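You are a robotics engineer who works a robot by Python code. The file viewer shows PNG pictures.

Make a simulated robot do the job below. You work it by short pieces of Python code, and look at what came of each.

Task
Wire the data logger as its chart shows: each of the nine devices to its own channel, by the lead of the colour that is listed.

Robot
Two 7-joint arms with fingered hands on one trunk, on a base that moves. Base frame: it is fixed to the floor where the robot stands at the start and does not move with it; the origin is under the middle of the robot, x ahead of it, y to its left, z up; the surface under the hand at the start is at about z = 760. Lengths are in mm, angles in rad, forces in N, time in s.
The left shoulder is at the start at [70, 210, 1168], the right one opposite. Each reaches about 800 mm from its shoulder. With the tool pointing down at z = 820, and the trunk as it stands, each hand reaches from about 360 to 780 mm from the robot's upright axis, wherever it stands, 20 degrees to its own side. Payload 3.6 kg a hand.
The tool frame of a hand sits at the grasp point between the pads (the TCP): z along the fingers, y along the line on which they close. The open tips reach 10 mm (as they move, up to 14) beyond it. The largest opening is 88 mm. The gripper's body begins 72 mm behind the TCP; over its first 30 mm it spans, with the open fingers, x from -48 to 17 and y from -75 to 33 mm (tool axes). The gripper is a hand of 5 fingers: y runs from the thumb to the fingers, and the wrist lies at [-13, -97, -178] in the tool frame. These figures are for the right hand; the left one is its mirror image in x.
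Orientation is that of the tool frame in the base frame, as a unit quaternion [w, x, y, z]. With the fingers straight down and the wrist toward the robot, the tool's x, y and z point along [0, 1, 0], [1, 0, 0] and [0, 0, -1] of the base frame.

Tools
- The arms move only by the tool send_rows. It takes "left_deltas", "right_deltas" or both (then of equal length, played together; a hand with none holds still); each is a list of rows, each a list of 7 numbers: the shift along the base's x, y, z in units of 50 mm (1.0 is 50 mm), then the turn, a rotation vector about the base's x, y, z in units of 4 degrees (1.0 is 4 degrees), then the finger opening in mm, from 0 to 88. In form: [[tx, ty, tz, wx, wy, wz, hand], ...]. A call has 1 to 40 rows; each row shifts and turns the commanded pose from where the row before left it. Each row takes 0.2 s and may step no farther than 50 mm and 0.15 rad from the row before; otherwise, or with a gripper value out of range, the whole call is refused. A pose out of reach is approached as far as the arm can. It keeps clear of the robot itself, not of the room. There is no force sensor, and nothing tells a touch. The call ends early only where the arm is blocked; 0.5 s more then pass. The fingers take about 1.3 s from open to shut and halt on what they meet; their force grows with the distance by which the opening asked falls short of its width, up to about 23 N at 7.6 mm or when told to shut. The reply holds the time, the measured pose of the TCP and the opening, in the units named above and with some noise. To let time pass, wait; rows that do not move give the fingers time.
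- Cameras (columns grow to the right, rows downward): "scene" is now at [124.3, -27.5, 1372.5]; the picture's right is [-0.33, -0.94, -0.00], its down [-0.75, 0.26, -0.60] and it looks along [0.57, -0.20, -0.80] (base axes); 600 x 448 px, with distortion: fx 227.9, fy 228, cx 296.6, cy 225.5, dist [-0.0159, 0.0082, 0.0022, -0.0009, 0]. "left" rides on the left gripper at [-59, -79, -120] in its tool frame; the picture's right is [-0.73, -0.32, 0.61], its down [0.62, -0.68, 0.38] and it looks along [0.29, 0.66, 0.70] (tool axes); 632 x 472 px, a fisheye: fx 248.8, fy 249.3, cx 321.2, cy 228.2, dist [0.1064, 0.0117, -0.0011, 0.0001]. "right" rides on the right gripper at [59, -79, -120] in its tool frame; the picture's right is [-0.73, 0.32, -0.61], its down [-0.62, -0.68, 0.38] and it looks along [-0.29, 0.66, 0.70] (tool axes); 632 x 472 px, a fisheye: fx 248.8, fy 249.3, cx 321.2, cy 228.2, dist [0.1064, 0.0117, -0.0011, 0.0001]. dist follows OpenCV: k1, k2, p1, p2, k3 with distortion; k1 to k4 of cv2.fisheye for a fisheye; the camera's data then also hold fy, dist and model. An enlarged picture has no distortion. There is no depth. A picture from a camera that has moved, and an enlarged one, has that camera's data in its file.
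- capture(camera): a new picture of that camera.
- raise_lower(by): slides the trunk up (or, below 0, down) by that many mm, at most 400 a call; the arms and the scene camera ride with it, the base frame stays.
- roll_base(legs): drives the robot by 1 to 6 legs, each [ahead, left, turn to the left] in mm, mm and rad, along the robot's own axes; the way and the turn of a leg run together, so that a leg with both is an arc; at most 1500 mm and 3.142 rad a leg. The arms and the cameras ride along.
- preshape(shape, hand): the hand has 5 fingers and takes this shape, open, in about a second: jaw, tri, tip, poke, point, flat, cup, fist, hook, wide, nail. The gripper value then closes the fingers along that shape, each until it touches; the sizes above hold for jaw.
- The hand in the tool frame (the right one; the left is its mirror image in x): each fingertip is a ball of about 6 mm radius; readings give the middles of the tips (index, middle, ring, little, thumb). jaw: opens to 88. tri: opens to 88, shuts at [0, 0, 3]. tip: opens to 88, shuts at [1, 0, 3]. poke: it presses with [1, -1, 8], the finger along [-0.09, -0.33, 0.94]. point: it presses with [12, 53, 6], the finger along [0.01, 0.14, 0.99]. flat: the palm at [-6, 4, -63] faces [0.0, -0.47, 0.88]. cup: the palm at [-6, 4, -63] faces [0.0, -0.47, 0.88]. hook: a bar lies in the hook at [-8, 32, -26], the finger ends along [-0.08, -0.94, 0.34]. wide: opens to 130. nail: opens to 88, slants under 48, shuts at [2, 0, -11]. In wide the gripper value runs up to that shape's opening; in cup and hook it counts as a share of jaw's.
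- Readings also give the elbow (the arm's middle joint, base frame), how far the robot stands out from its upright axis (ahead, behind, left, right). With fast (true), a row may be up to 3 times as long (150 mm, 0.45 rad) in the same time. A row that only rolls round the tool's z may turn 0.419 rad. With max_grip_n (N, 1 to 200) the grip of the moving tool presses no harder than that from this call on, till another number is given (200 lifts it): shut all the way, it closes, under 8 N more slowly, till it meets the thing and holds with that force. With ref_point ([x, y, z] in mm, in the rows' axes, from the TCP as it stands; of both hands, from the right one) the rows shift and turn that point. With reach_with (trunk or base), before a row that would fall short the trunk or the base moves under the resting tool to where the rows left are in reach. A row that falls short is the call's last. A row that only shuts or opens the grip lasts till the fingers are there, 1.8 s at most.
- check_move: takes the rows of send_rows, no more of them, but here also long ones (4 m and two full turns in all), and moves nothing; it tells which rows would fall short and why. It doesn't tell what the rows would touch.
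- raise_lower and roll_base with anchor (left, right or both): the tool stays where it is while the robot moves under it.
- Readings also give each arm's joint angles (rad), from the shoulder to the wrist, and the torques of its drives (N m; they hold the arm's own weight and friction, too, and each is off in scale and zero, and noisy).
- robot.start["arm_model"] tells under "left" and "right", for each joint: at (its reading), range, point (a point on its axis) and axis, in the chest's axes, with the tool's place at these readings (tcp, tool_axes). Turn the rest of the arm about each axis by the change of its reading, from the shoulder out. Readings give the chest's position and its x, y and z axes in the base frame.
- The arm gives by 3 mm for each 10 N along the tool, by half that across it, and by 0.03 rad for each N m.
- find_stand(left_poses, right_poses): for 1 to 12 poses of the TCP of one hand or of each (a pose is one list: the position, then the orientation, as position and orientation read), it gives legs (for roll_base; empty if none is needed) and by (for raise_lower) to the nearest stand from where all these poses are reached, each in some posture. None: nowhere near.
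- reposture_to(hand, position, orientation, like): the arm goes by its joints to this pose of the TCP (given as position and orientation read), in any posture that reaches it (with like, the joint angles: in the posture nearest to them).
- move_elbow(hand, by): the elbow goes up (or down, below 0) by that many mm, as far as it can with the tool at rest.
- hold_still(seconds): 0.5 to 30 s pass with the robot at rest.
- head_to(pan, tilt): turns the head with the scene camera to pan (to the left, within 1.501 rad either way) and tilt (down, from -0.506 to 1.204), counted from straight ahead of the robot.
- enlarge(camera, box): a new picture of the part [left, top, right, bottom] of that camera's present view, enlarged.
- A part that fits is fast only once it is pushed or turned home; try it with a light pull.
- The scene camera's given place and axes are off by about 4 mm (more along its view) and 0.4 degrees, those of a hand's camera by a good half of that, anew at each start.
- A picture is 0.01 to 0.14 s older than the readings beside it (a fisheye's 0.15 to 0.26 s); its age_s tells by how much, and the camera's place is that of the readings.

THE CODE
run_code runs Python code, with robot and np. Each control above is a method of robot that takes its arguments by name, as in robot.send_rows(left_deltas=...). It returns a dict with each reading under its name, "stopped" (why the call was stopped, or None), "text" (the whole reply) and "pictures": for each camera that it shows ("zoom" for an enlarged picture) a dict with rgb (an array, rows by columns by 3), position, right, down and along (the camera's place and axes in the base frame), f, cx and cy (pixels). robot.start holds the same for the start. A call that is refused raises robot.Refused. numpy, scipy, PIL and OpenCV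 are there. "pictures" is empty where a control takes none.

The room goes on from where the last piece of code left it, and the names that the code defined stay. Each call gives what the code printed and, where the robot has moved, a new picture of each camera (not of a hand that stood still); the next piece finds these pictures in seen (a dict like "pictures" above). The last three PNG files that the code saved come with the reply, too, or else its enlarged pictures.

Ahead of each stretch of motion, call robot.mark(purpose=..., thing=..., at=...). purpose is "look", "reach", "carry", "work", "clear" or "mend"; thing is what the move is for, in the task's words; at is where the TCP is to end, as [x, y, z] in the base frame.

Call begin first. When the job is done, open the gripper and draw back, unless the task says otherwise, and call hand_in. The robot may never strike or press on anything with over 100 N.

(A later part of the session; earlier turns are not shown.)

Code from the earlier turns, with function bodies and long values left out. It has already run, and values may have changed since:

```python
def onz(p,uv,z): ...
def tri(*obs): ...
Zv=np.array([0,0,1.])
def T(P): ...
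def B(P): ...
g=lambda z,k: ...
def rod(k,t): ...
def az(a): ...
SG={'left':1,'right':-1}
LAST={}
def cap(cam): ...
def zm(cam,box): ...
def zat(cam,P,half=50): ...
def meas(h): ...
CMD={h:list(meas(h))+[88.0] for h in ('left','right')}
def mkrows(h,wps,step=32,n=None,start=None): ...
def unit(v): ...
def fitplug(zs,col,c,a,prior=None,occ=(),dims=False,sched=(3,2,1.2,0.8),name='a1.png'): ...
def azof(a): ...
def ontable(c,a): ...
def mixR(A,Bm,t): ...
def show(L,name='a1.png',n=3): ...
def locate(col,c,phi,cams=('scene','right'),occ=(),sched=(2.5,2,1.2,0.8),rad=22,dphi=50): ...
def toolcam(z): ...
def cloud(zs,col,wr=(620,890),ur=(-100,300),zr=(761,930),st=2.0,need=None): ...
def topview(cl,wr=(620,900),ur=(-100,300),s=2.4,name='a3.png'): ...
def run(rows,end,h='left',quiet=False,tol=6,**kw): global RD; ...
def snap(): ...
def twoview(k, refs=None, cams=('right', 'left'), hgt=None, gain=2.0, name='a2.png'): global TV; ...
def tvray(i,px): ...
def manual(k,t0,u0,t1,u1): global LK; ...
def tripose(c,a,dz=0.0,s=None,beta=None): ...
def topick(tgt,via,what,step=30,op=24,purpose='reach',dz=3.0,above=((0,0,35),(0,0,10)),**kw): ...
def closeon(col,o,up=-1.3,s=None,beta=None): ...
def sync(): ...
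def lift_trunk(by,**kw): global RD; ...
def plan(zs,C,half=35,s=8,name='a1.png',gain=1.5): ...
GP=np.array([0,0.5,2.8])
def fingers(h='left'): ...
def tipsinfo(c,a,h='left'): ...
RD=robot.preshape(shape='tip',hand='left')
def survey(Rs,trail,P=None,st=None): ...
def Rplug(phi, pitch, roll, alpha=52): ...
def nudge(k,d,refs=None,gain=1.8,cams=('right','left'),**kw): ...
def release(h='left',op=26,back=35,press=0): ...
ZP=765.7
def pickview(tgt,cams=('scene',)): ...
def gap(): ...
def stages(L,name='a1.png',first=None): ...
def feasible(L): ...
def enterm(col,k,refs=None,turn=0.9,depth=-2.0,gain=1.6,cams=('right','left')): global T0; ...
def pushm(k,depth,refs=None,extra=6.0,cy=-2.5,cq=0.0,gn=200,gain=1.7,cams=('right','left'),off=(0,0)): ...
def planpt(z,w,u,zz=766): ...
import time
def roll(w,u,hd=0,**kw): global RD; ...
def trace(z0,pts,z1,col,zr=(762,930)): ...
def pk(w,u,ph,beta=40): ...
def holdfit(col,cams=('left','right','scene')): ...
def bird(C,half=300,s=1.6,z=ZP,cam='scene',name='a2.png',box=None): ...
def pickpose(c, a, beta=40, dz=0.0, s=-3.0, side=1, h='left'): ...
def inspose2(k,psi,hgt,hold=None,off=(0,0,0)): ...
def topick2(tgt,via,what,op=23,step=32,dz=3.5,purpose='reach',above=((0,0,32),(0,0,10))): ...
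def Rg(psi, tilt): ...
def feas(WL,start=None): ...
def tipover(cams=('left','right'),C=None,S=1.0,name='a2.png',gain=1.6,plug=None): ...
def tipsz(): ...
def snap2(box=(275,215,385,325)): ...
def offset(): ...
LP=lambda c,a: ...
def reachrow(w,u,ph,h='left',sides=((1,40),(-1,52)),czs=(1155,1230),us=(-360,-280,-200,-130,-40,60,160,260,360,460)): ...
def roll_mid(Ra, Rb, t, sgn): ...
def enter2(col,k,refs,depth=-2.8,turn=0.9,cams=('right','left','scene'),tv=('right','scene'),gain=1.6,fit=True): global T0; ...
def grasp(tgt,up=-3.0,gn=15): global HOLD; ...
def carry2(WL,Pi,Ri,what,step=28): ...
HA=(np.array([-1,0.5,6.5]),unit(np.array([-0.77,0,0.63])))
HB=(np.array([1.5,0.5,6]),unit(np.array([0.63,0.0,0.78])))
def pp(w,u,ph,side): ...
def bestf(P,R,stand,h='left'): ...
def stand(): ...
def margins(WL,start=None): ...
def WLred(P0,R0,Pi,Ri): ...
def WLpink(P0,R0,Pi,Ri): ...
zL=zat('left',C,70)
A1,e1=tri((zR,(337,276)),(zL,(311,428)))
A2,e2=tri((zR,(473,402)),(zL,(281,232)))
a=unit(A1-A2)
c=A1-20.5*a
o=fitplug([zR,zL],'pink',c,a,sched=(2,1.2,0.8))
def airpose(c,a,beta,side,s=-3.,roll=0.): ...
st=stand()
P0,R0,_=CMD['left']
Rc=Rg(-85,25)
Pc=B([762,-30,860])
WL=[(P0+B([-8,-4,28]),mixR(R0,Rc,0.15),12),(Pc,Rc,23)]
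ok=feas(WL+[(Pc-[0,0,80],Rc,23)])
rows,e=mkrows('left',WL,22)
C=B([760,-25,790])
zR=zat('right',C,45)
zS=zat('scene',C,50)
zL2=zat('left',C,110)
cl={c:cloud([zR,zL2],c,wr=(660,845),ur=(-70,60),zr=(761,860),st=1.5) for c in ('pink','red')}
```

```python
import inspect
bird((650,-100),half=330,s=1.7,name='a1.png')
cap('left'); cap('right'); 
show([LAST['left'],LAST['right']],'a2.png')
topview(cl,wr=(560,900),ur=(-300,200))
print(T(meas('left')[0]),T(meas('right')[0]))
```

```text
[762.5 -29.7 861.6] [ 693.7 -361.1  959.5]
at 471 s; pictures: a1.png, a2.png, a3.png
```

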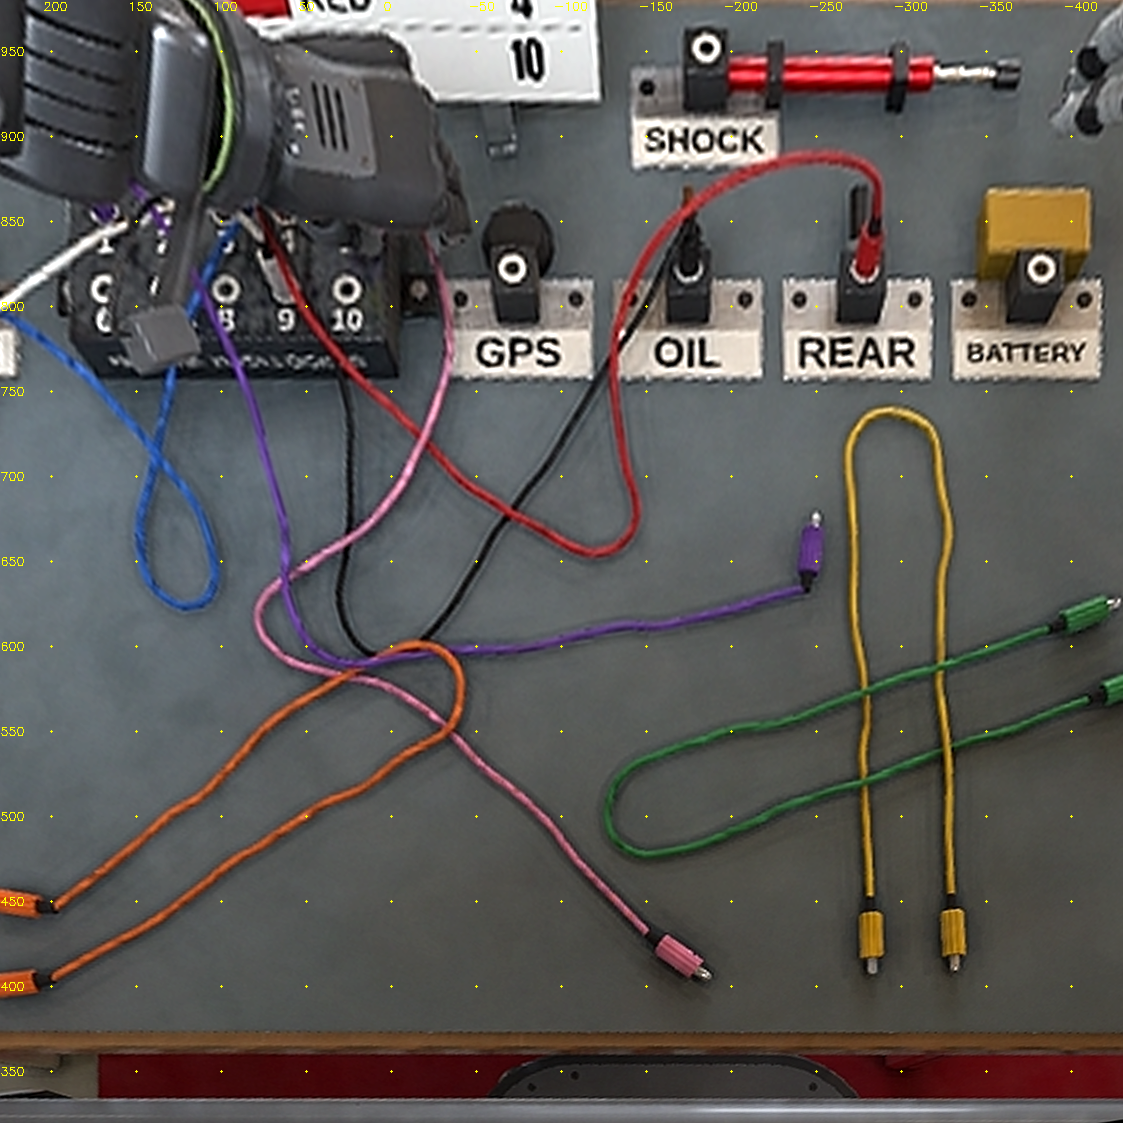

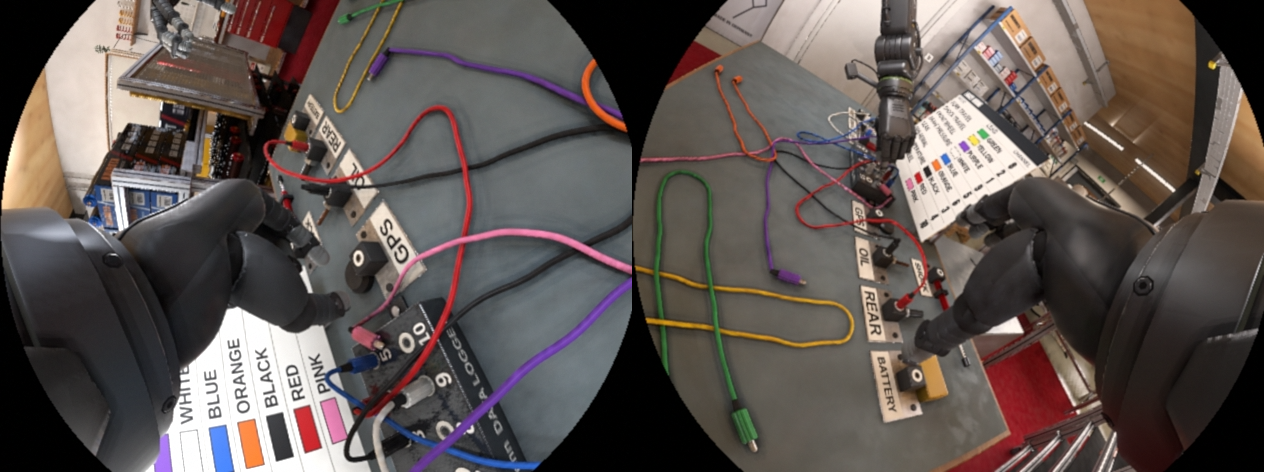

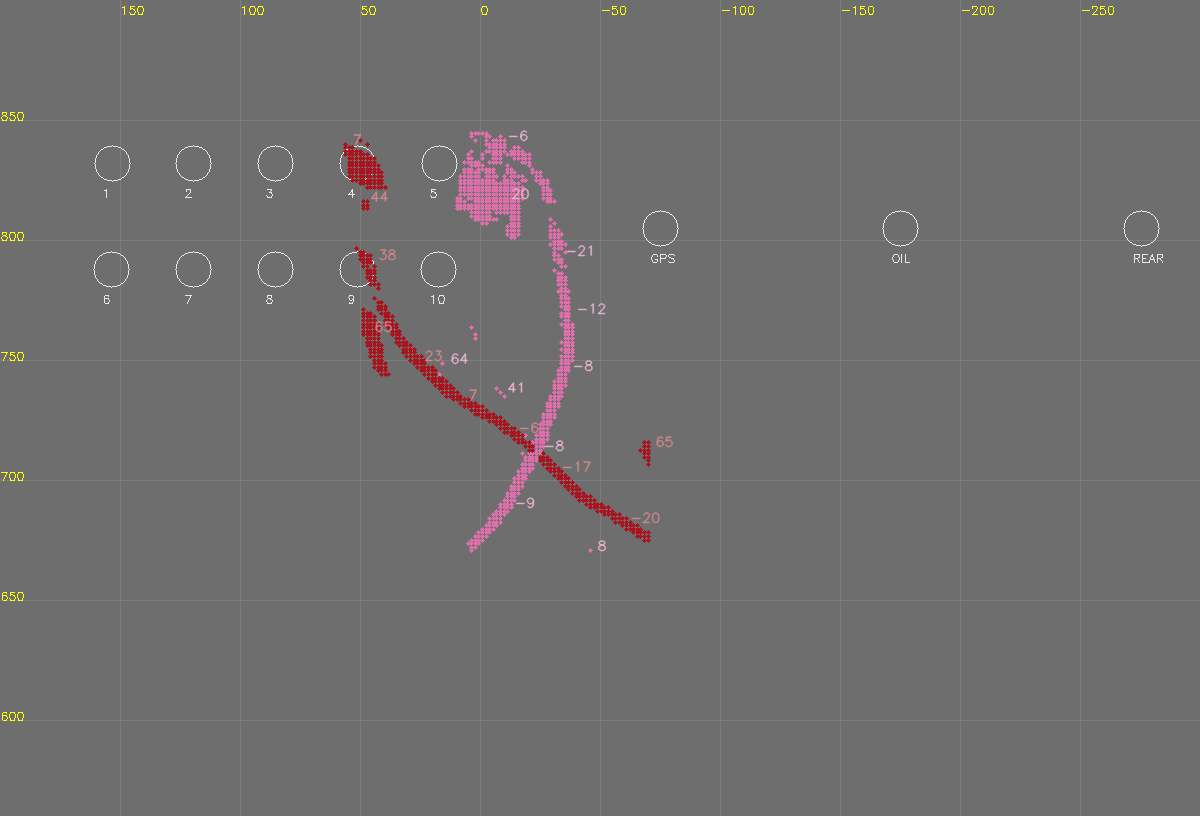

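```python
X=cl['pink']
for w in range(740,812,8):
    m=(abs(X[:,0]-w)<3)&(X[:,1]<-20)&(X[:,1]>-45)
    if m.any(): print(w,X[m].mean(0).round(1),X[m].min(0),X[m].max(0))
print(RD['left_fingertips'])
R=Rg(-85,25); print(T(R.T))
```

```text
740 [740.5 -33.3 782.7] [738.  -35.5 779. ] [742.5 -31.  785. ]
748 [747.8 -35.3 782.2] [745.5 -38.5 779. ] [750.  -32.5 785. ]
756 [755.9 -36.4 781.3] [754.5 -38.5 779. ] [757.5 -34.  783.5]
764 [764.3 -36.5 780.4] [762.  -38.5 779. ] [766.5 -34.  782. ]
772 [771.6 -35.7 778.3] [769.5 -37.  776. ] [774.  -34.  780.5]
780 [780.  -34.5 775.4] [778.5 -37.  774.5] [781.5 -32.5 776. ]
788 [789.1 -33.5 771.4] [786.  -35.5 768.5] [790.5 -31.  774.5]
796 [796.3 -32.5 768.9] [793.5 -35.5 765.5] [798.  -29.5 771.5]
804 [803.4 -31.4 766.5] [802.5 -34.  765.5] [805.5 -29.5 768.5]
[[0.8, 17.5, 2.8], [6.9, -3.0, -39.4], [21.3, -6.0, -45.6], [29.5, -6.8, -51.2], [-0.6, -18.2, 2.2]]
[[ 0.9  0.1  0.4]
 [ 0.1 -1.   0. ]
 [ 0.4  0.  -0.9]]
at 471 s; pictures: none, as the robot has not moved
```

```python
R=Rg(-88,25); C=B([757,-36.4,781.2]); P=C-R@np.array([0,0,1.2])
WL=[(P-18*R[:,2],R,23.),(P,R,23.)]
print(feas(WL))
robot.mark(purpose='mend',thing='pink lead, pinch its cable to lift the plug off the logger',at=[float(x) for x in P])
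r1,e=mkrows('left',WL[:1],22); r2,e=mkrows('left',WL[1:],7,start=e); run(r1+r2,e)
time.sleep(0.4); tipover(cams=('left','right','scene'))
```

```text
(True, 'every row is in reach')
left T [756.2 -37.3 784.7] err(T) [-0.3 -0.9  2.4] rot [-2.7  4.7 -0.4] grip 23.7 q [1.54, 0.51, -2.44, 1.37, 0.41, 0.18, 0.52] t 473.3 chest z 1196.9
at 473 s; pictures: scene, left, a2.png
```

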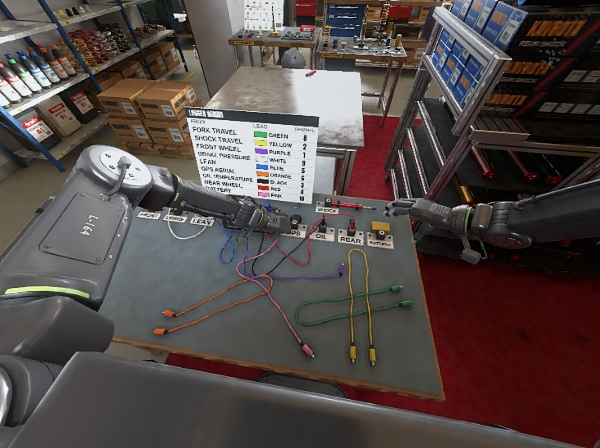

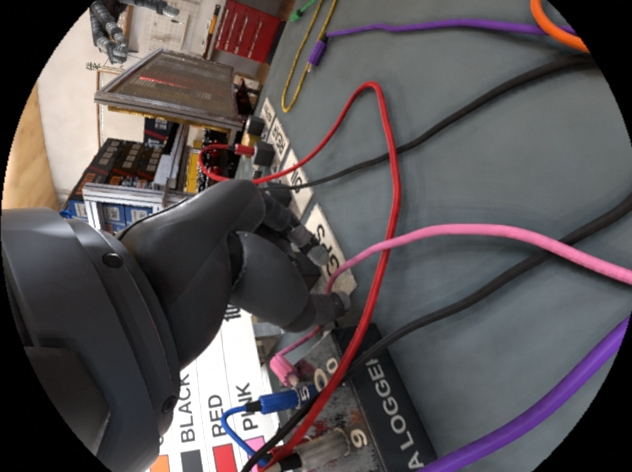

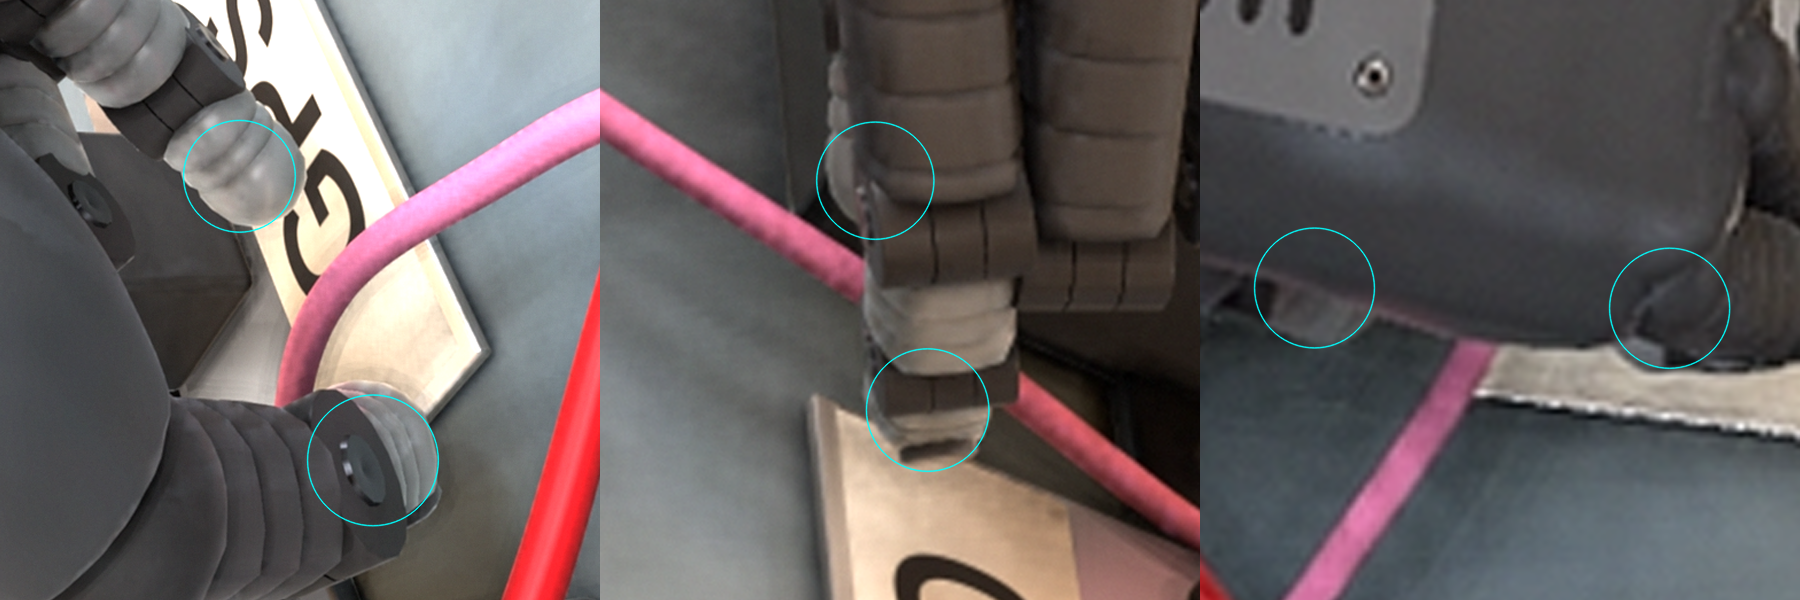

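```python
P,R,_=CMD['left']
rows,e=mkrows('left',[(P+B([0.6,0.8,-2.6]),R,23.)],4); run(rows,e,quiet=True)
run([[0,0,0,0,0,0,0.]]*2,(e[0],e[1],0.),max_grip_n=12); print(tipsz(),gap()); time.sleep(0.4)
tipover(cams=('left','right'))
```

```text
left T [756.4 -34.8 781.4] err(T) [-0.7  0.8  1.7] rot [-2.7  4.7 -0.4] grip 0.2 q [1.54, 0.51, -2.43, 1.36, 0.41, 0.18, 0.52] t 475.8 chest z 1196.9 
TCPz 781.4 cmd 779.7 idx 777.3 thb 779.4  [-1.1, 3.6, 4.0] [0.5, -8.2, 2.4] 11.799999999999999
at 476 s; pictures: scene, left, a2.png
```

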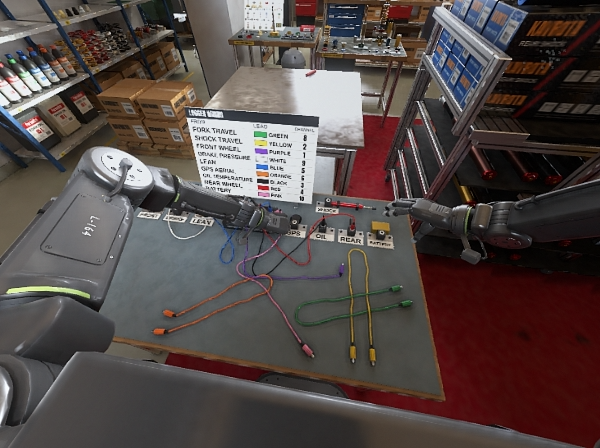

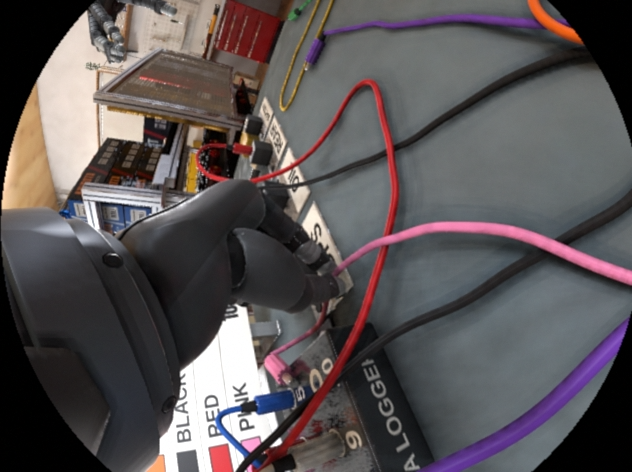

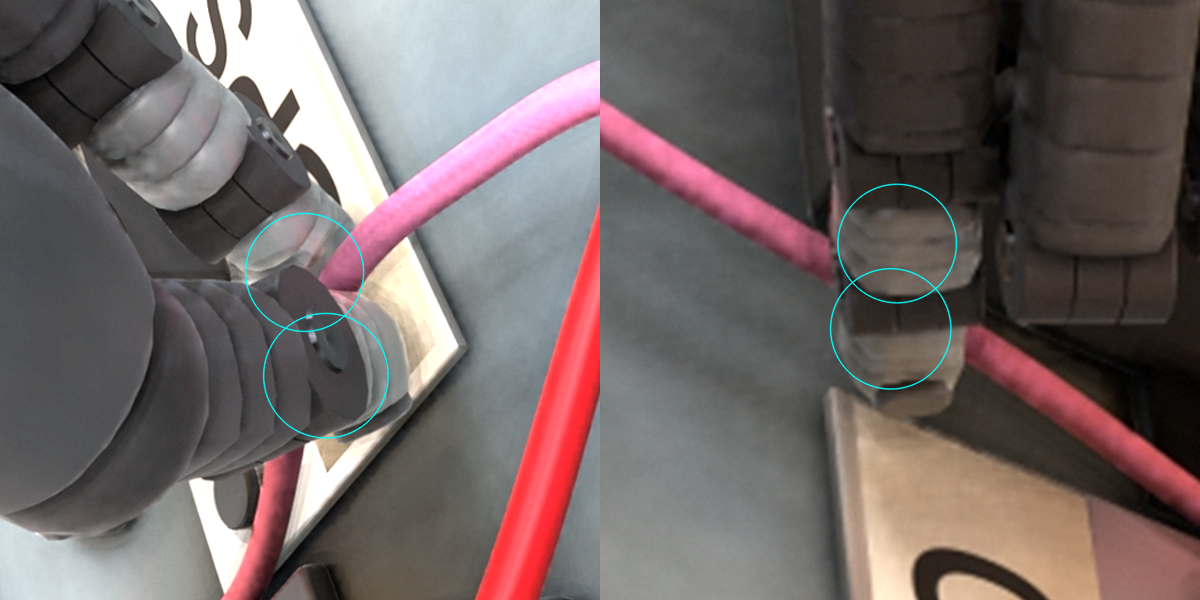

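```python
R=CMD['left'][1]
WL=[(B([757,-38,812]),R),(B([748,-48,855]),R),(B([712,-75,905]),Rg(-98,22))]
print(feas(WL))
for ps in (-100,-115,-130):
    print(ps,[round(bestf(B(p),Rg(ps,t),stand())[0],2) for p in ([690,-220,850],[650,-140,775]) for t in (10,25,40)])
robot.mark(purpose='mend',thing='pink lead, lift its plug off the logger',at=[float(x) for x in WL[-1][0]])
rows,e=mkrows('left',WL,14); run(rows,e); print(gap()); time.sleep(0.5)
cap('right'); cap('scene'); cap('left'); C=B([740,-70,850])
show([zat('right',C,60),zat('scene',C,60),LAST['left']],'a1.png')
```

```text
(True, 'every row is in reach')
-100 [0.71, 0.81, 0.79, 0.77, 0.83, 0.74]
-115 [0.63, 0.79, 0.89, 0.69, 0.85, 0.85]
-130 [0.46, 0.69, 0.83, 0.55, 0.71, 0.86]
left T [711.  -75.5 906.2] err(T) [-1.  -0.5  1.2] rot [-1.9 -0.9  0.7] grip 0.2 q [1.97, 0.5, -2.58, 1.73, 0.13, 0.24, 0.93] t 478.9 chest z 1196.5 
10.7
at 481 s; pictures: scene, left, a1.png
```

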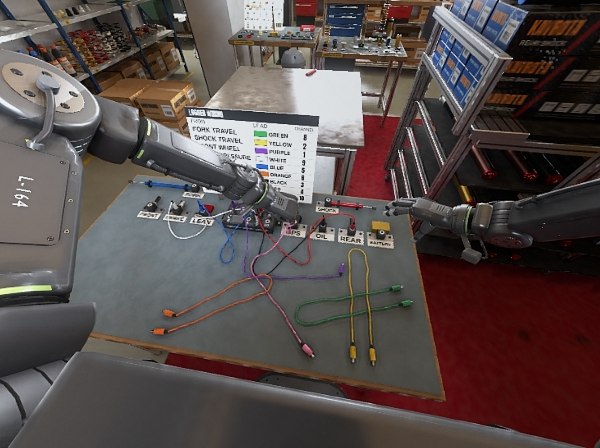

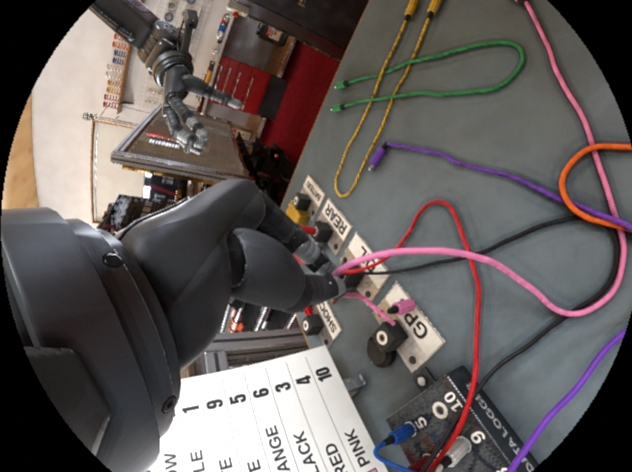

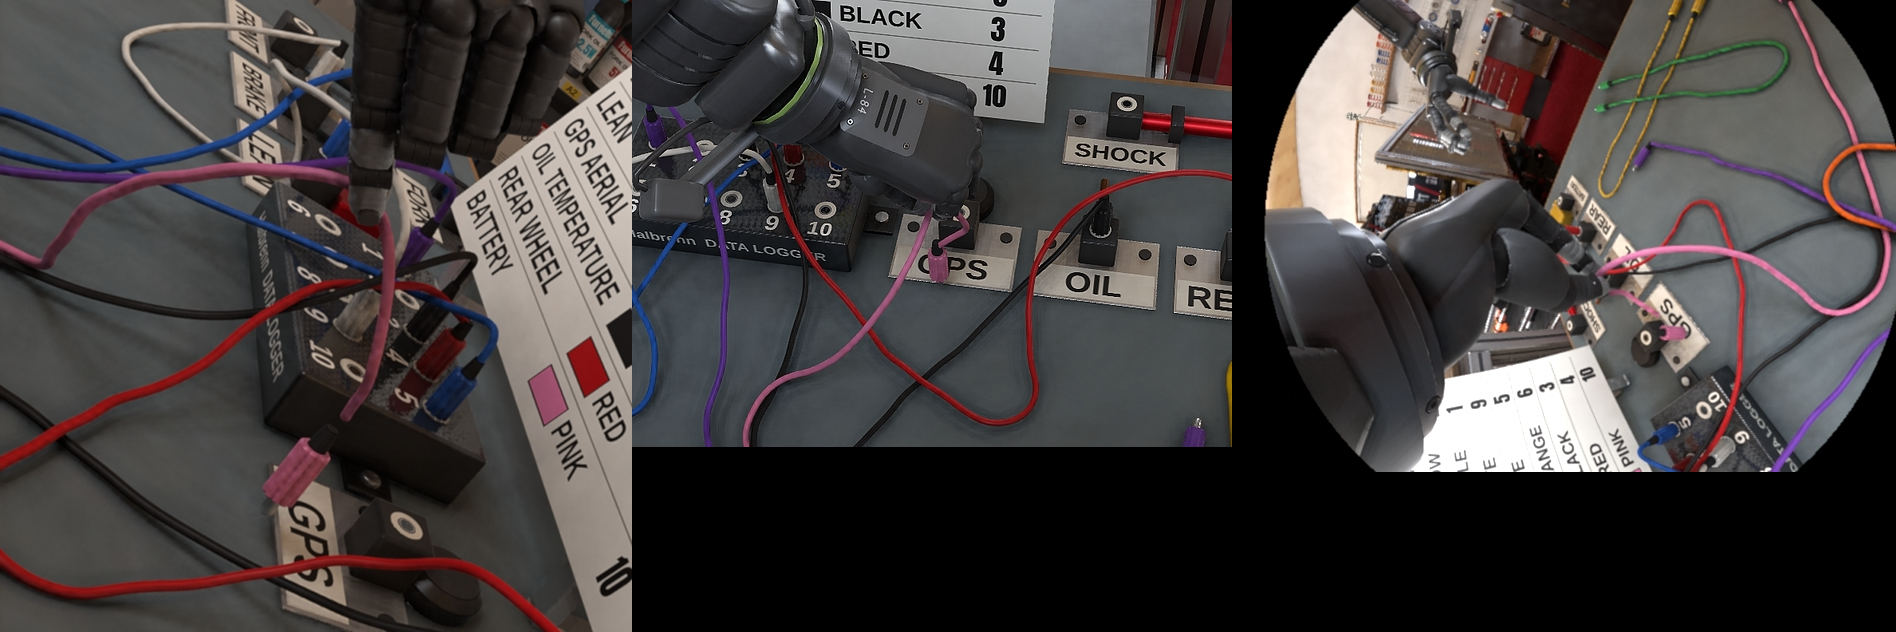

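```python
cap('right'); cap('scene'); cap('left'); C=B([745,-60,820])
zs=[zat('right',C,60),zat('scene',C,50),toolcam(zat('left',C,70))]
X=cloud(zs,'pink',wr=(690,820),ur=(-120,0),zr=(765,915),st=2)
for z in range(770,910,10):
    m=(abs(X[:,2]-z)<3)&(X[:,0]>715)
    if m.any(): print(z,X[m].mean(0).round(1),m.sum())
C=B([740,-170,810]); zs=[zat('right',C,110),zat('scene',C,60)]
cl['red']=cloud(zs,'red',wr=(640,830),ur=(-300,-100),zr=(761,900),st=2); cl['pink']=X
topview(cl,wr=(600,900),ur=(-350,100))
```

```text
780 [754. -64. 781.] 1
790 [753.1 -66.7 790.2] 27
800 [750.6 -66.8 800.1] 22
810 [749.5 -68.2 810.1] 11
820 [750.9 -73.5 820. ] 16
830 [747.7 -80.5 829.9] 13
840 [745.  -87.4 840. ] 10
850 [741.4 -90.6 849.9] 7
860 [738.3 -88.3 860.3] 6
870 [735.6 -86.  869.8] 5
at 484 s; pictures: a3.png
```

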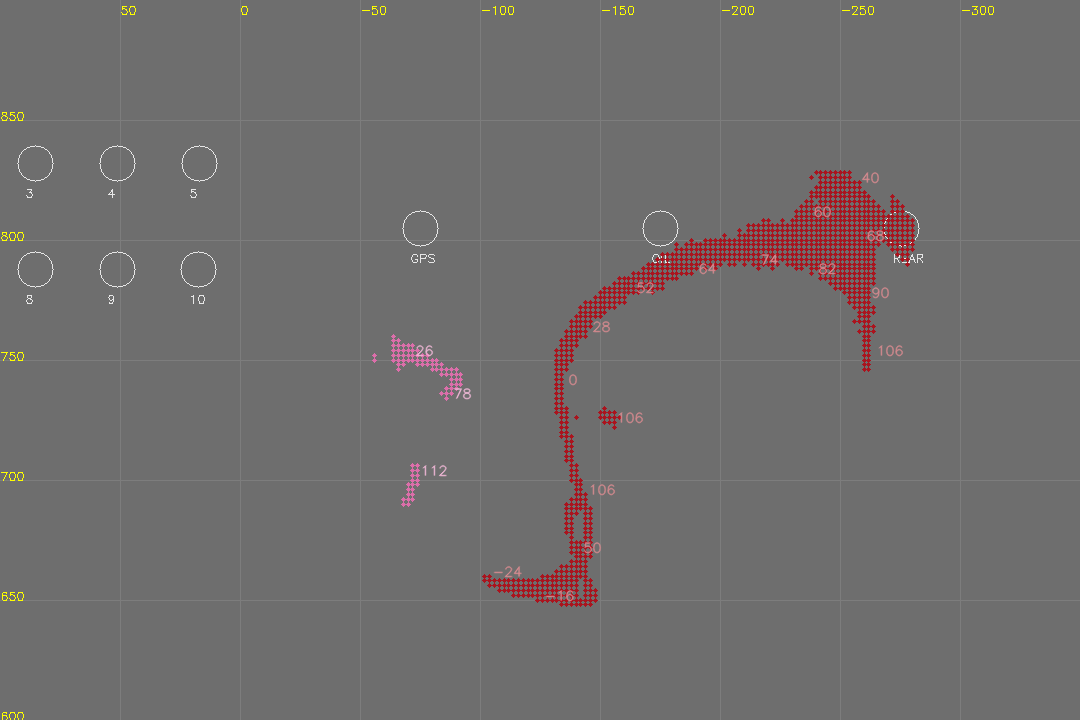

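```python
Rl=Rg(-128,28); L=np.array([716,-240,762.]); d=np.array([np.cos(np.radians(-65)),np.sin(np.radians(-65)),0])
W1=[(B([672,-110,932]),Rg(-106,23)),(B([664,-180,930]),Rg(-120,26)),(B([676,-224,905]),Rl)]
W2=[(B([675,-221,890]),Rl)]
for th,r in ((62,141),(45,147),(28,155),(15,163),(6,168)):
    dd=d if th<50 else unit(np.array([0.62,-0.78,0]))
    W2.append((B(L-r*np.cos(np.radians(th))*dd+[0,0,r*np.sin(np.radians(th))]),Rl))
print([T(w[0]).round() for w in W2]); print(feas(W1+W2))
robot.mark(purpose='mend',thing='pink plug, lay it flat on the bench',at=[float(x) for x in W2[-1][0]])
r1,e=mkrows('left',W1,16); r2,e=mkrows('left',W2,14,start=e); run(r1+r2,e); print(gap()); time.sleep(0.4)
bird((650,-150),half=200,s=2.6,name='a1.png')
```

```text
[array([ 675., -221.,  890.]), array([ 675., -188.,  886.]), array([ 672., -146.,  866.]), array([ 658., -116.,  835.]), array([649., -97., 804.]), array([645., -89., 780.])]
(True, 'every row is in reach')
left T [644.5 -89.  781.2] err(T) [-0.8 -0.4  1.6] rot [ 1.3  2.9 -0.6] grip 0.2 q [1.53, 0.55, -2.39, 1.56, -0.15, 0.44, 0.48] t 490.2 chest z 1196.5 
8.200000000000001
at 490 s; pictures: scene, left, a1.png
```

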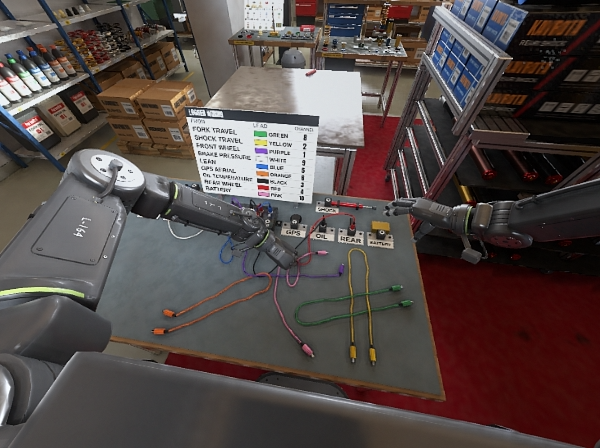

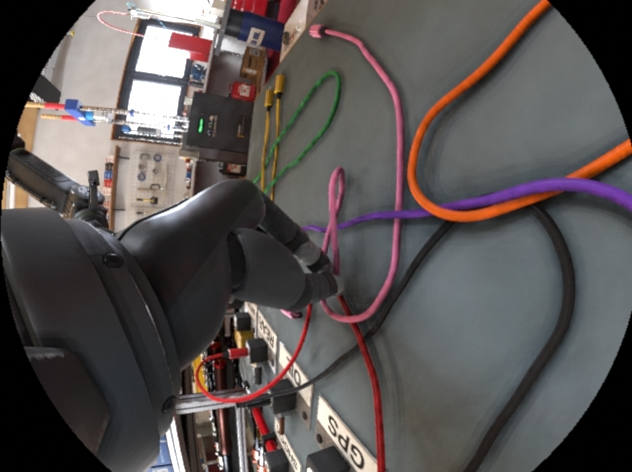

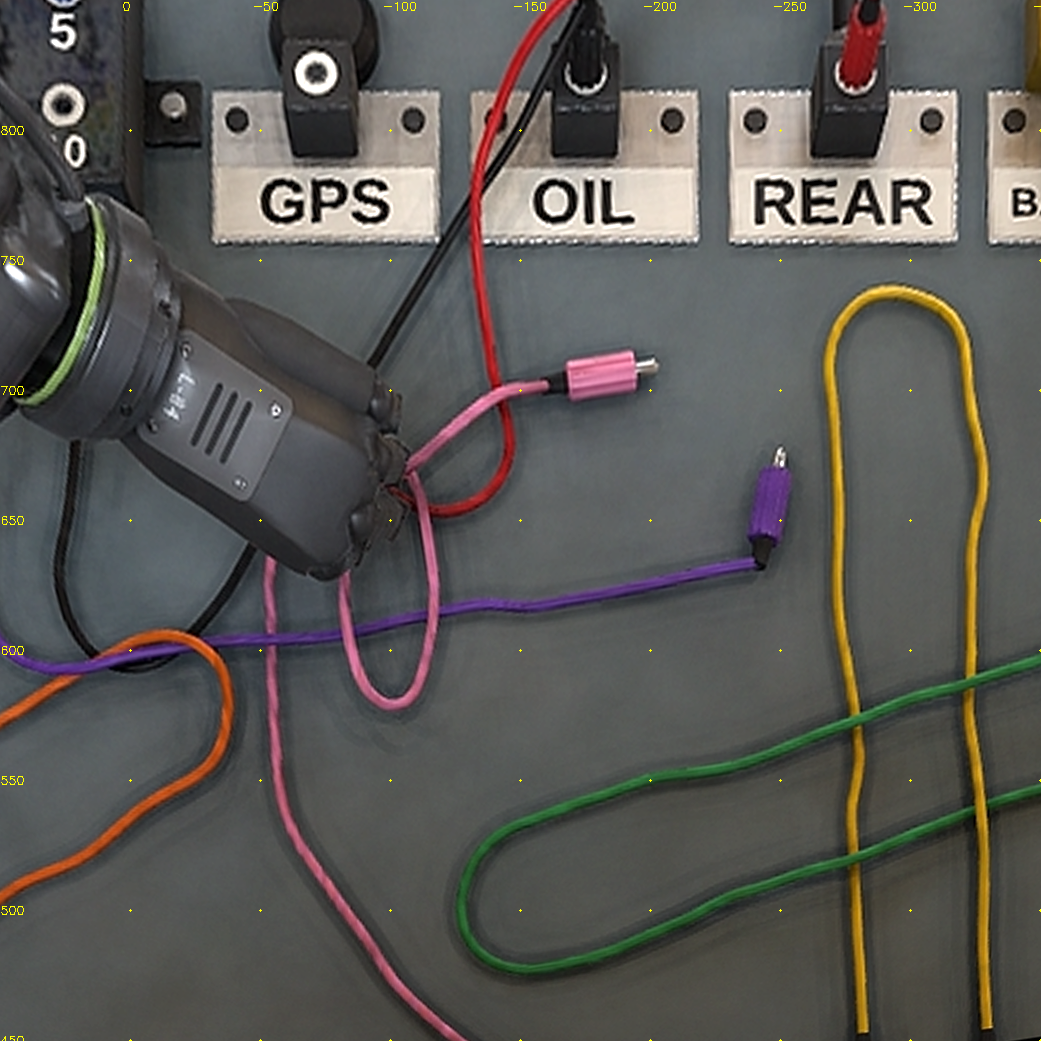

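```python
c=B([706,-181,ZP]); a=az(-84-13.9); print(SG,stand())
for side,beta in ((1,40),(-1,45),(-1,52)):
    Pp,Rp=pickpose(c,a,beta=beta,side=side,s=-3.5)
    print(side,beta,'y az',round(azof(Rp[:,1])+13.9),[ (u0,round(bestf(Pp,Rp,(181 if u0>-200 else 150,u0,0,1197))[0],2)) for u0 in (-168,-250,-300,-360)])
for nm,H,ps in (('A',HA,(-30,-45,-60,-75,-90,-105)),('B',HB,(-60,-40,-20,0,20,40))):
    for u0 in (-168,-250,-300,-360):
        print(nm,u0,[(p,round(bestf(*inspose2('BATTERY',p,0,hold=H),(181 if u0>-200 else 150,u0,0,1197))[0],2)) for p in ps])
```

```text
{'left': 1, 'right': -1} (np.float64(180.968073102165), np.float64(-168.45948034375942), np.float64(0.20630869637332516), 1196.5)
1 40 y az 6 [(-168, 0.85), (-250, 1.04), (-300, 1.04), (-360, 1.07)]
-1 45 y az 186 [(-168, -9), (-250, -9), (-300, -9), (-360, -9)]
-1 52 y az 186 [(-168, -9), (-250, -9), (-300, -9), (-360, -9)]
A -168 [(-30, -9), (-45, -9), (-60, -9), (-75, -0.05), (-90, 0.1), (-105, 0.11)]
A -250 [(-30, -9), (-45, -9), (-60, 0.11), (-75, 0.28), (-90, 0.36), (-105, 0.35)]
A -300 [(-30, -9), (-45, 0.15), (-60, 0.34), (-75, 0.46), (-90, 0.53), (-105, 0.53)]
A -360 [(-30, 0.19), (-45, 0.4), (-60, 0.54), (-75, 0.65), (-90, 0.7), (-105, 0.68)]
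B -168 [(-60, -9), (-40, -9), (-20, -9), (0, 0.03), (20, 0.04), (40, -9)]
B -250 [(-60, -9), (-40, -9), (-20, -9), (0, 0.29), (20, 0.32), (40, 0.17)]
B -300 [(-60, -9), (-40, -9), (-20, -9), (0, 0.51), (20, 0.5), (40, 0.38)]
B -360 [(-60, -9), (-40, -9), (-20, 0.11), (0, 0.65), (20, 0.68), (40, 0.47)]
at 490 s; pictures: none, as the robot has not moved
```

```python
p=cap('scene')
for uv in ((425,255),(598,268),(500,262)):
    print(uv,[T(onz(p,uv,z)).round() for z in (0,100)])
print({k:v for k,v in RD.items() if 'elbow' in k or 'stands' in k or 'out' in k})
print(T(RD['right_elbow']) if 'right_elbow' in RD else '')
show([zm('scene',[380,0,599,300])],'a1.png')
```

```text
(425, 255) [array([1274., -939.,    0.]), array([1205., -884.,  100.])]
(598, 268) [array([ 1352., -2095.,     0.]), array([ 1278., -1957.,   100.])]
(500, 262) [array([ 1296., -1452.,     0.]), array([ 1226., -1361.,   100.])]
{'left_elbow': [550.1, 55.2, 1160.8], 'right_elbow': [326.0, -645.7, 1328.8], "left joints allow a turn about the tool's z of": [3.316, -2.793], 'stands out': [570.0, 267.0, 432.0, 449.0]}
[ 471.6 -548.5 1328.8]
at 490 s; pictures: a1.png
```

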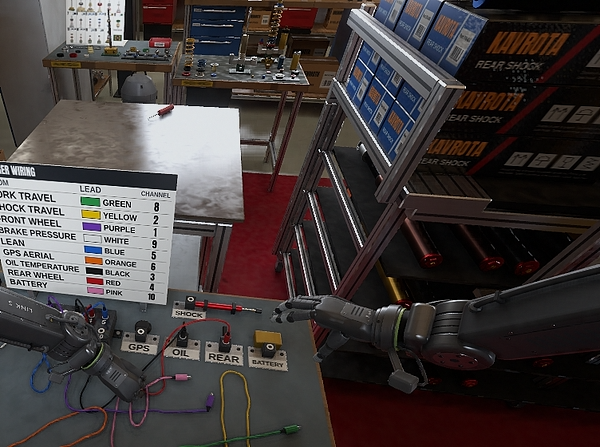

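```python
P,R,_=CMD['left']
PK=dict(beta=40,side=1,s=-3.5)
Pp,Rp=pickpose(c,a,**PK)
Pe=B([690,-40,880])
robot.mark(purpose='mend',thing='pink lead, let go of its cable',at=[float(x) for x in Pe])
run([[0,0,0,0,0,0,22.]],(P,R,22.),quiet=True)
WL=[(P-32*R[:,2],R,22.),(B([655,-70,865]),mixR(R,Rp,0.3),22.),(Pe,mixR(R,Rp,0.85),22.)]
print(feas(WL))
rows,e=mkrows('left',WL,26); run(rows,e)
robot.mark(purpose='reach',thing='pink plug',at=[float(x) for x in Pp])
roll(152,-310); time.sleep(0.3)
bird((650,-200),half=230,s=2.4,name='a1.png')
```

```text
(True, 'every row is in reach')
left T [688.9 -39.2 880.9] err(T) [-1.1  0.8  0.9] rot [4.8 2.  2.4] grip 23.5 q [1.08, 1.04, -1.63, 1.9, 0.53, -0.27, 1.41] t 498.0 chest z 1205.8 
stopped None base [ 147.8 -310.7    0. ] hd 0.0 chest z 1207.0
left T [ 659.7 -183.7  882. ] err(T) [0. 0. 0.] rot [0. 0. 0.] grip 23.5 q [1.07, 1.04, -1.62, 1.89, 0.53, -0.26, 1.41] t 499.8 chest z 1207.0
at 500 s; pictures: scene, right, left, a1.png
```

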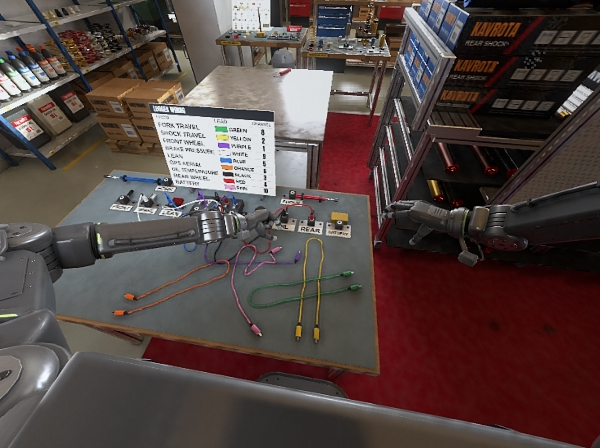

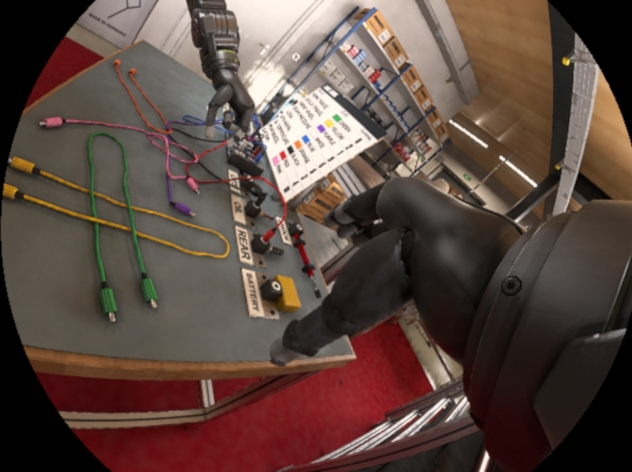

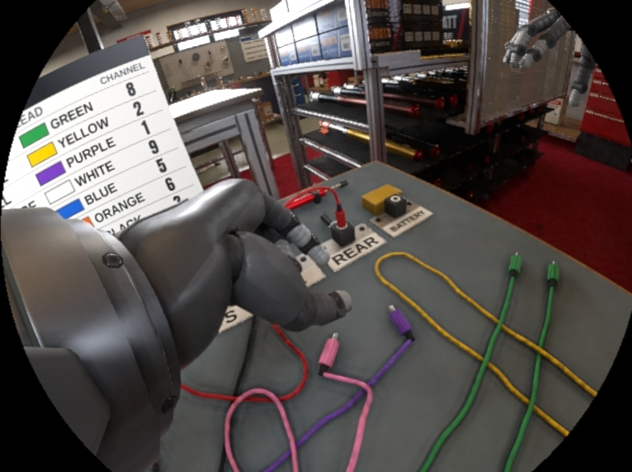

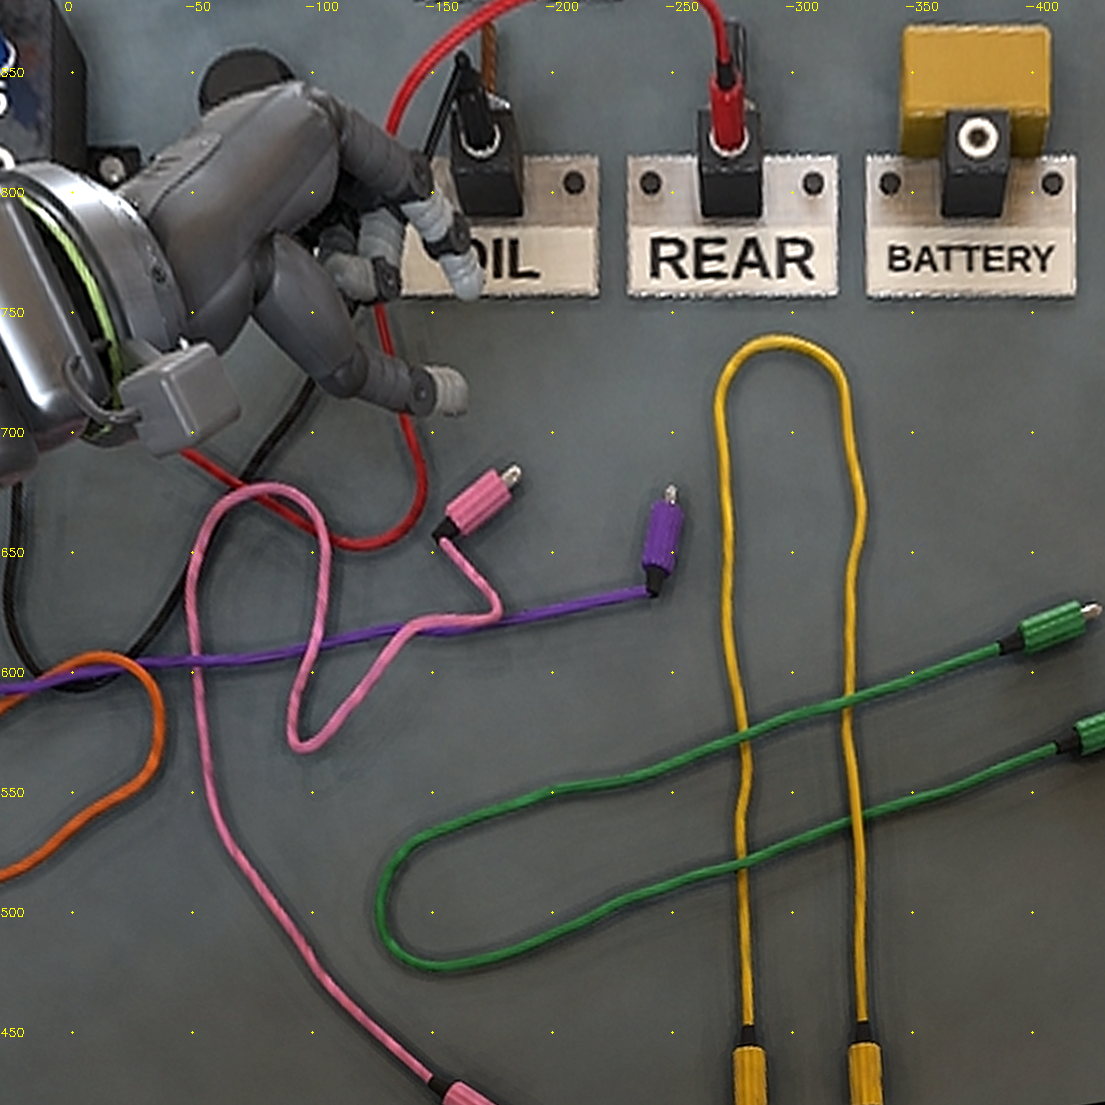

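```python
tgt=locate('pink',B([670,-168,0]),-47-13.9,cams=('scene','left','right'))
Pp,Rp=pickpose(tgt['c'],tgt['a'],**PK); print(bestf(Pp,Rp,stand())[0], azof(Rp[:,1])+13.9, azof(meas('left')[1][:,1])+13.9)
print([(p,round(bestf(*inspose2('BATTERY',p,0,hold=HA),stand())[0],2)) for p in (-45,-60,-75,-90,-105)])
```

```text
pink [ 668.8 -172.4  766.8] phi(table) -49.7 72 1.0
0.5262202515584216 40.2971693943795 -11.832264383688516
[(-45, 0.16), (-60, 0.36), (-75, 0.48), (-90, 0.54), (-105, 0.51)]
at 500 s; pictures: a1.png
```

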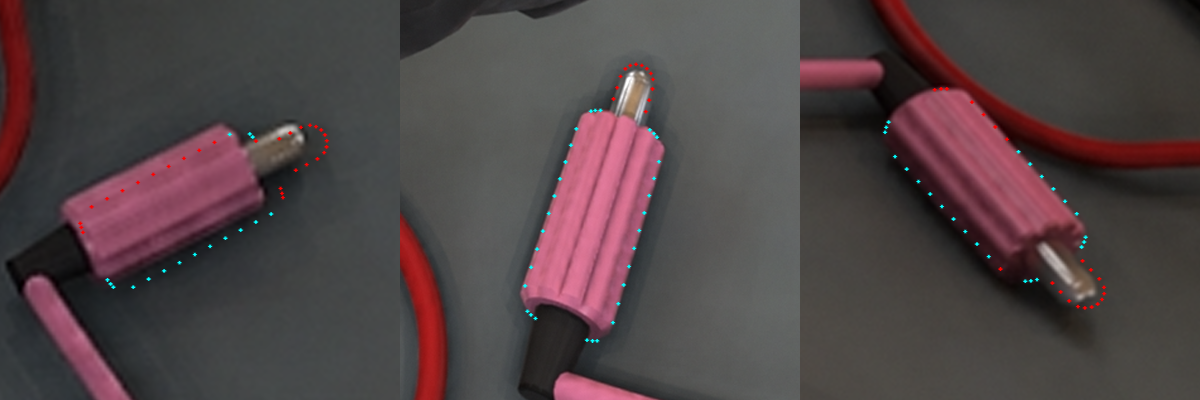

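```python
P,R,_=CMD['left']
topick2(tgt,[(Pp+B([-6,10,62]),mixR(R,Rp,0.85),22.)],'pink plug',op=22,step=24)
time.sleep(0.4); pickview(tgt,cams=('right','scene'))
```

```text
left T [ 664.3 -167.5  770.6] err(T) [-0.7  1.1 -0.7] rot [ 4.1 -6.   0.5] grip 23.5 q [0.42, 0.72, -1.13, 1.79, -0.23, -0.96, 2.32] t 503.5 chest z 1206.8 
index along -3.6 across 16.8 up 1.3; thumb along -5.4 across -18.6 up 1.9
at 504 s; pictures: scene, left, a1.png
```

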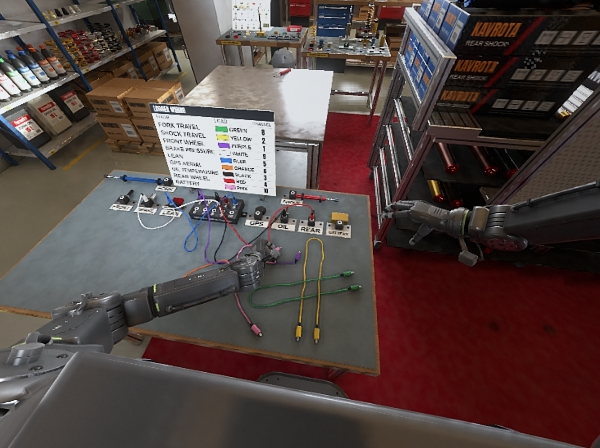

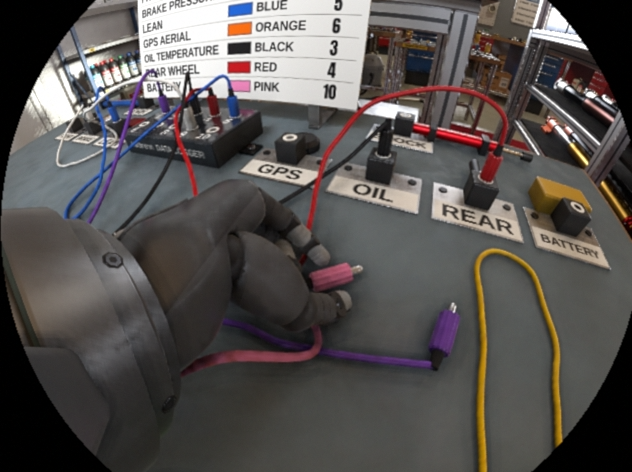

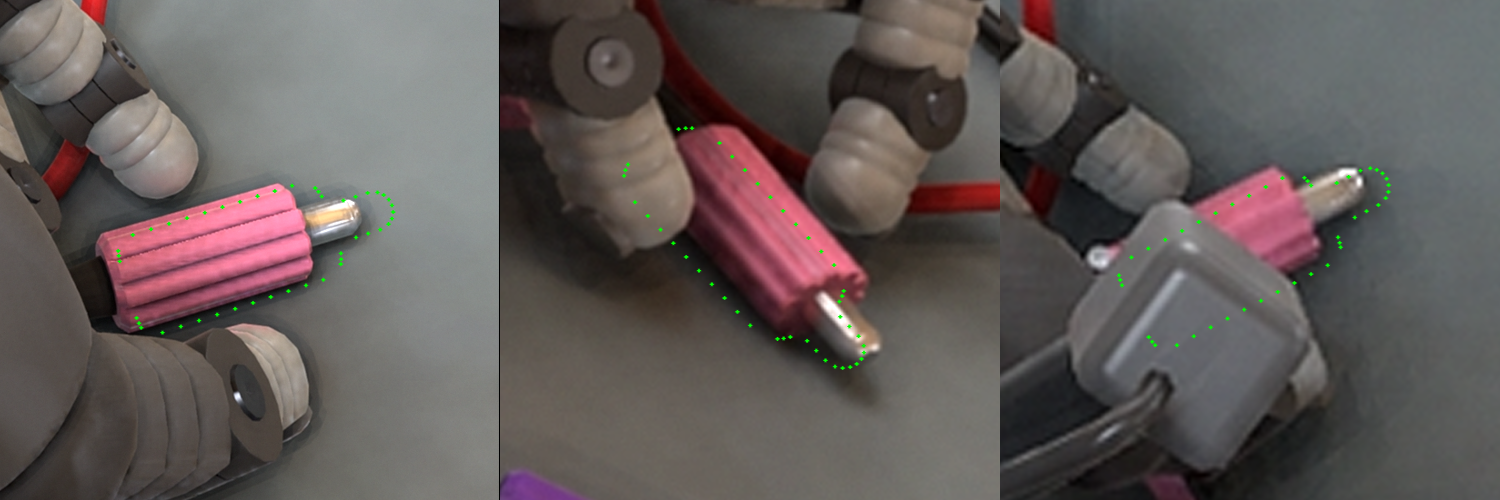

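```python
def refit(col,tgt,cams=('left','right'),d=(0,0)):
    p=az(azof(tgt['a'])); c=tgt['c']+d[0]*p+d[1]*np.cross(Zv,p); zs=[]
    for cam in cams:
        cap(cam); z=zat(cam,c,55 if cam=='left' else 50); zs.append(toolcam(z) if cam=='left' else z)
    o=fitplug(zs,col,c,tgt['a'],prior=ontable,occ=fingers(),sched=(2,1.5,1.2,0.8)); print(T(o['c']),'phi %.1f'%(azof(o['a'])+13.9),o['n'],o['inl']); tipsinfo(o['c'],o['a']); return o
tgt=refit('pink',tgt,d=(-3,1.5))
```

```text
[ 667.6 -169.3  767.1] phi -56.7 32 1.0
index along -2.4 across 15.5 up 1.1; thumb along 0.1 across -19.8 up 1.6
at 504 s; pictures: a1.png
```

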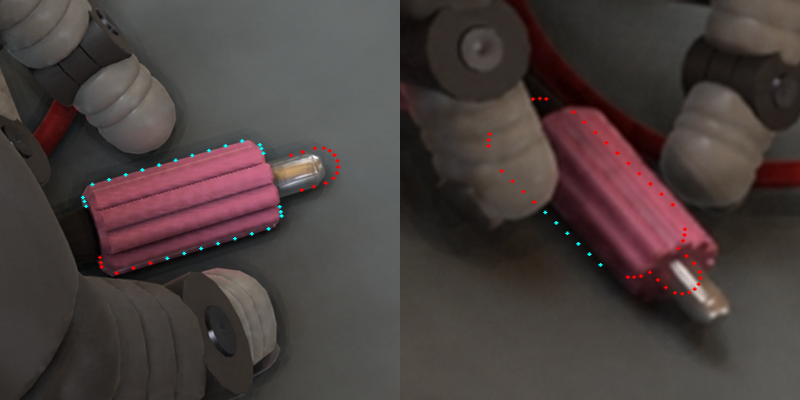

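```python
tgt=dict(c=tgt['c'],a=unit(az(-53-13.9)+[0,0,0.025]))
grasp(tgt); time.sleep(0.3); o=holdfit('pink',cams=('left','right')); offset()
```

```text
down TCPz 770.1 cmd 764.8 idx 768.3 thb 768.5  [-0.2, 15.3, 2.8] [-1.4, -17.5, 3.0] [ -1.7   1.2 -12.8]
firm TCPz 769.4 cmd 764.8 idx 767.5 thb 768.3  [-0.8, 10.9, 3.3] [-2.1, -9.6, 3.1] [ -3.8  -2.1 -12.4] 20.5
hold c [-4.6  1.1  6. ] a [-54.9  18.7  81.4] alpha 34.0
37 0.95
offset out -1.1  along -4.1  y 0.3 gap 20.5
at 507 s; pictures: scene, left, a1.png
```

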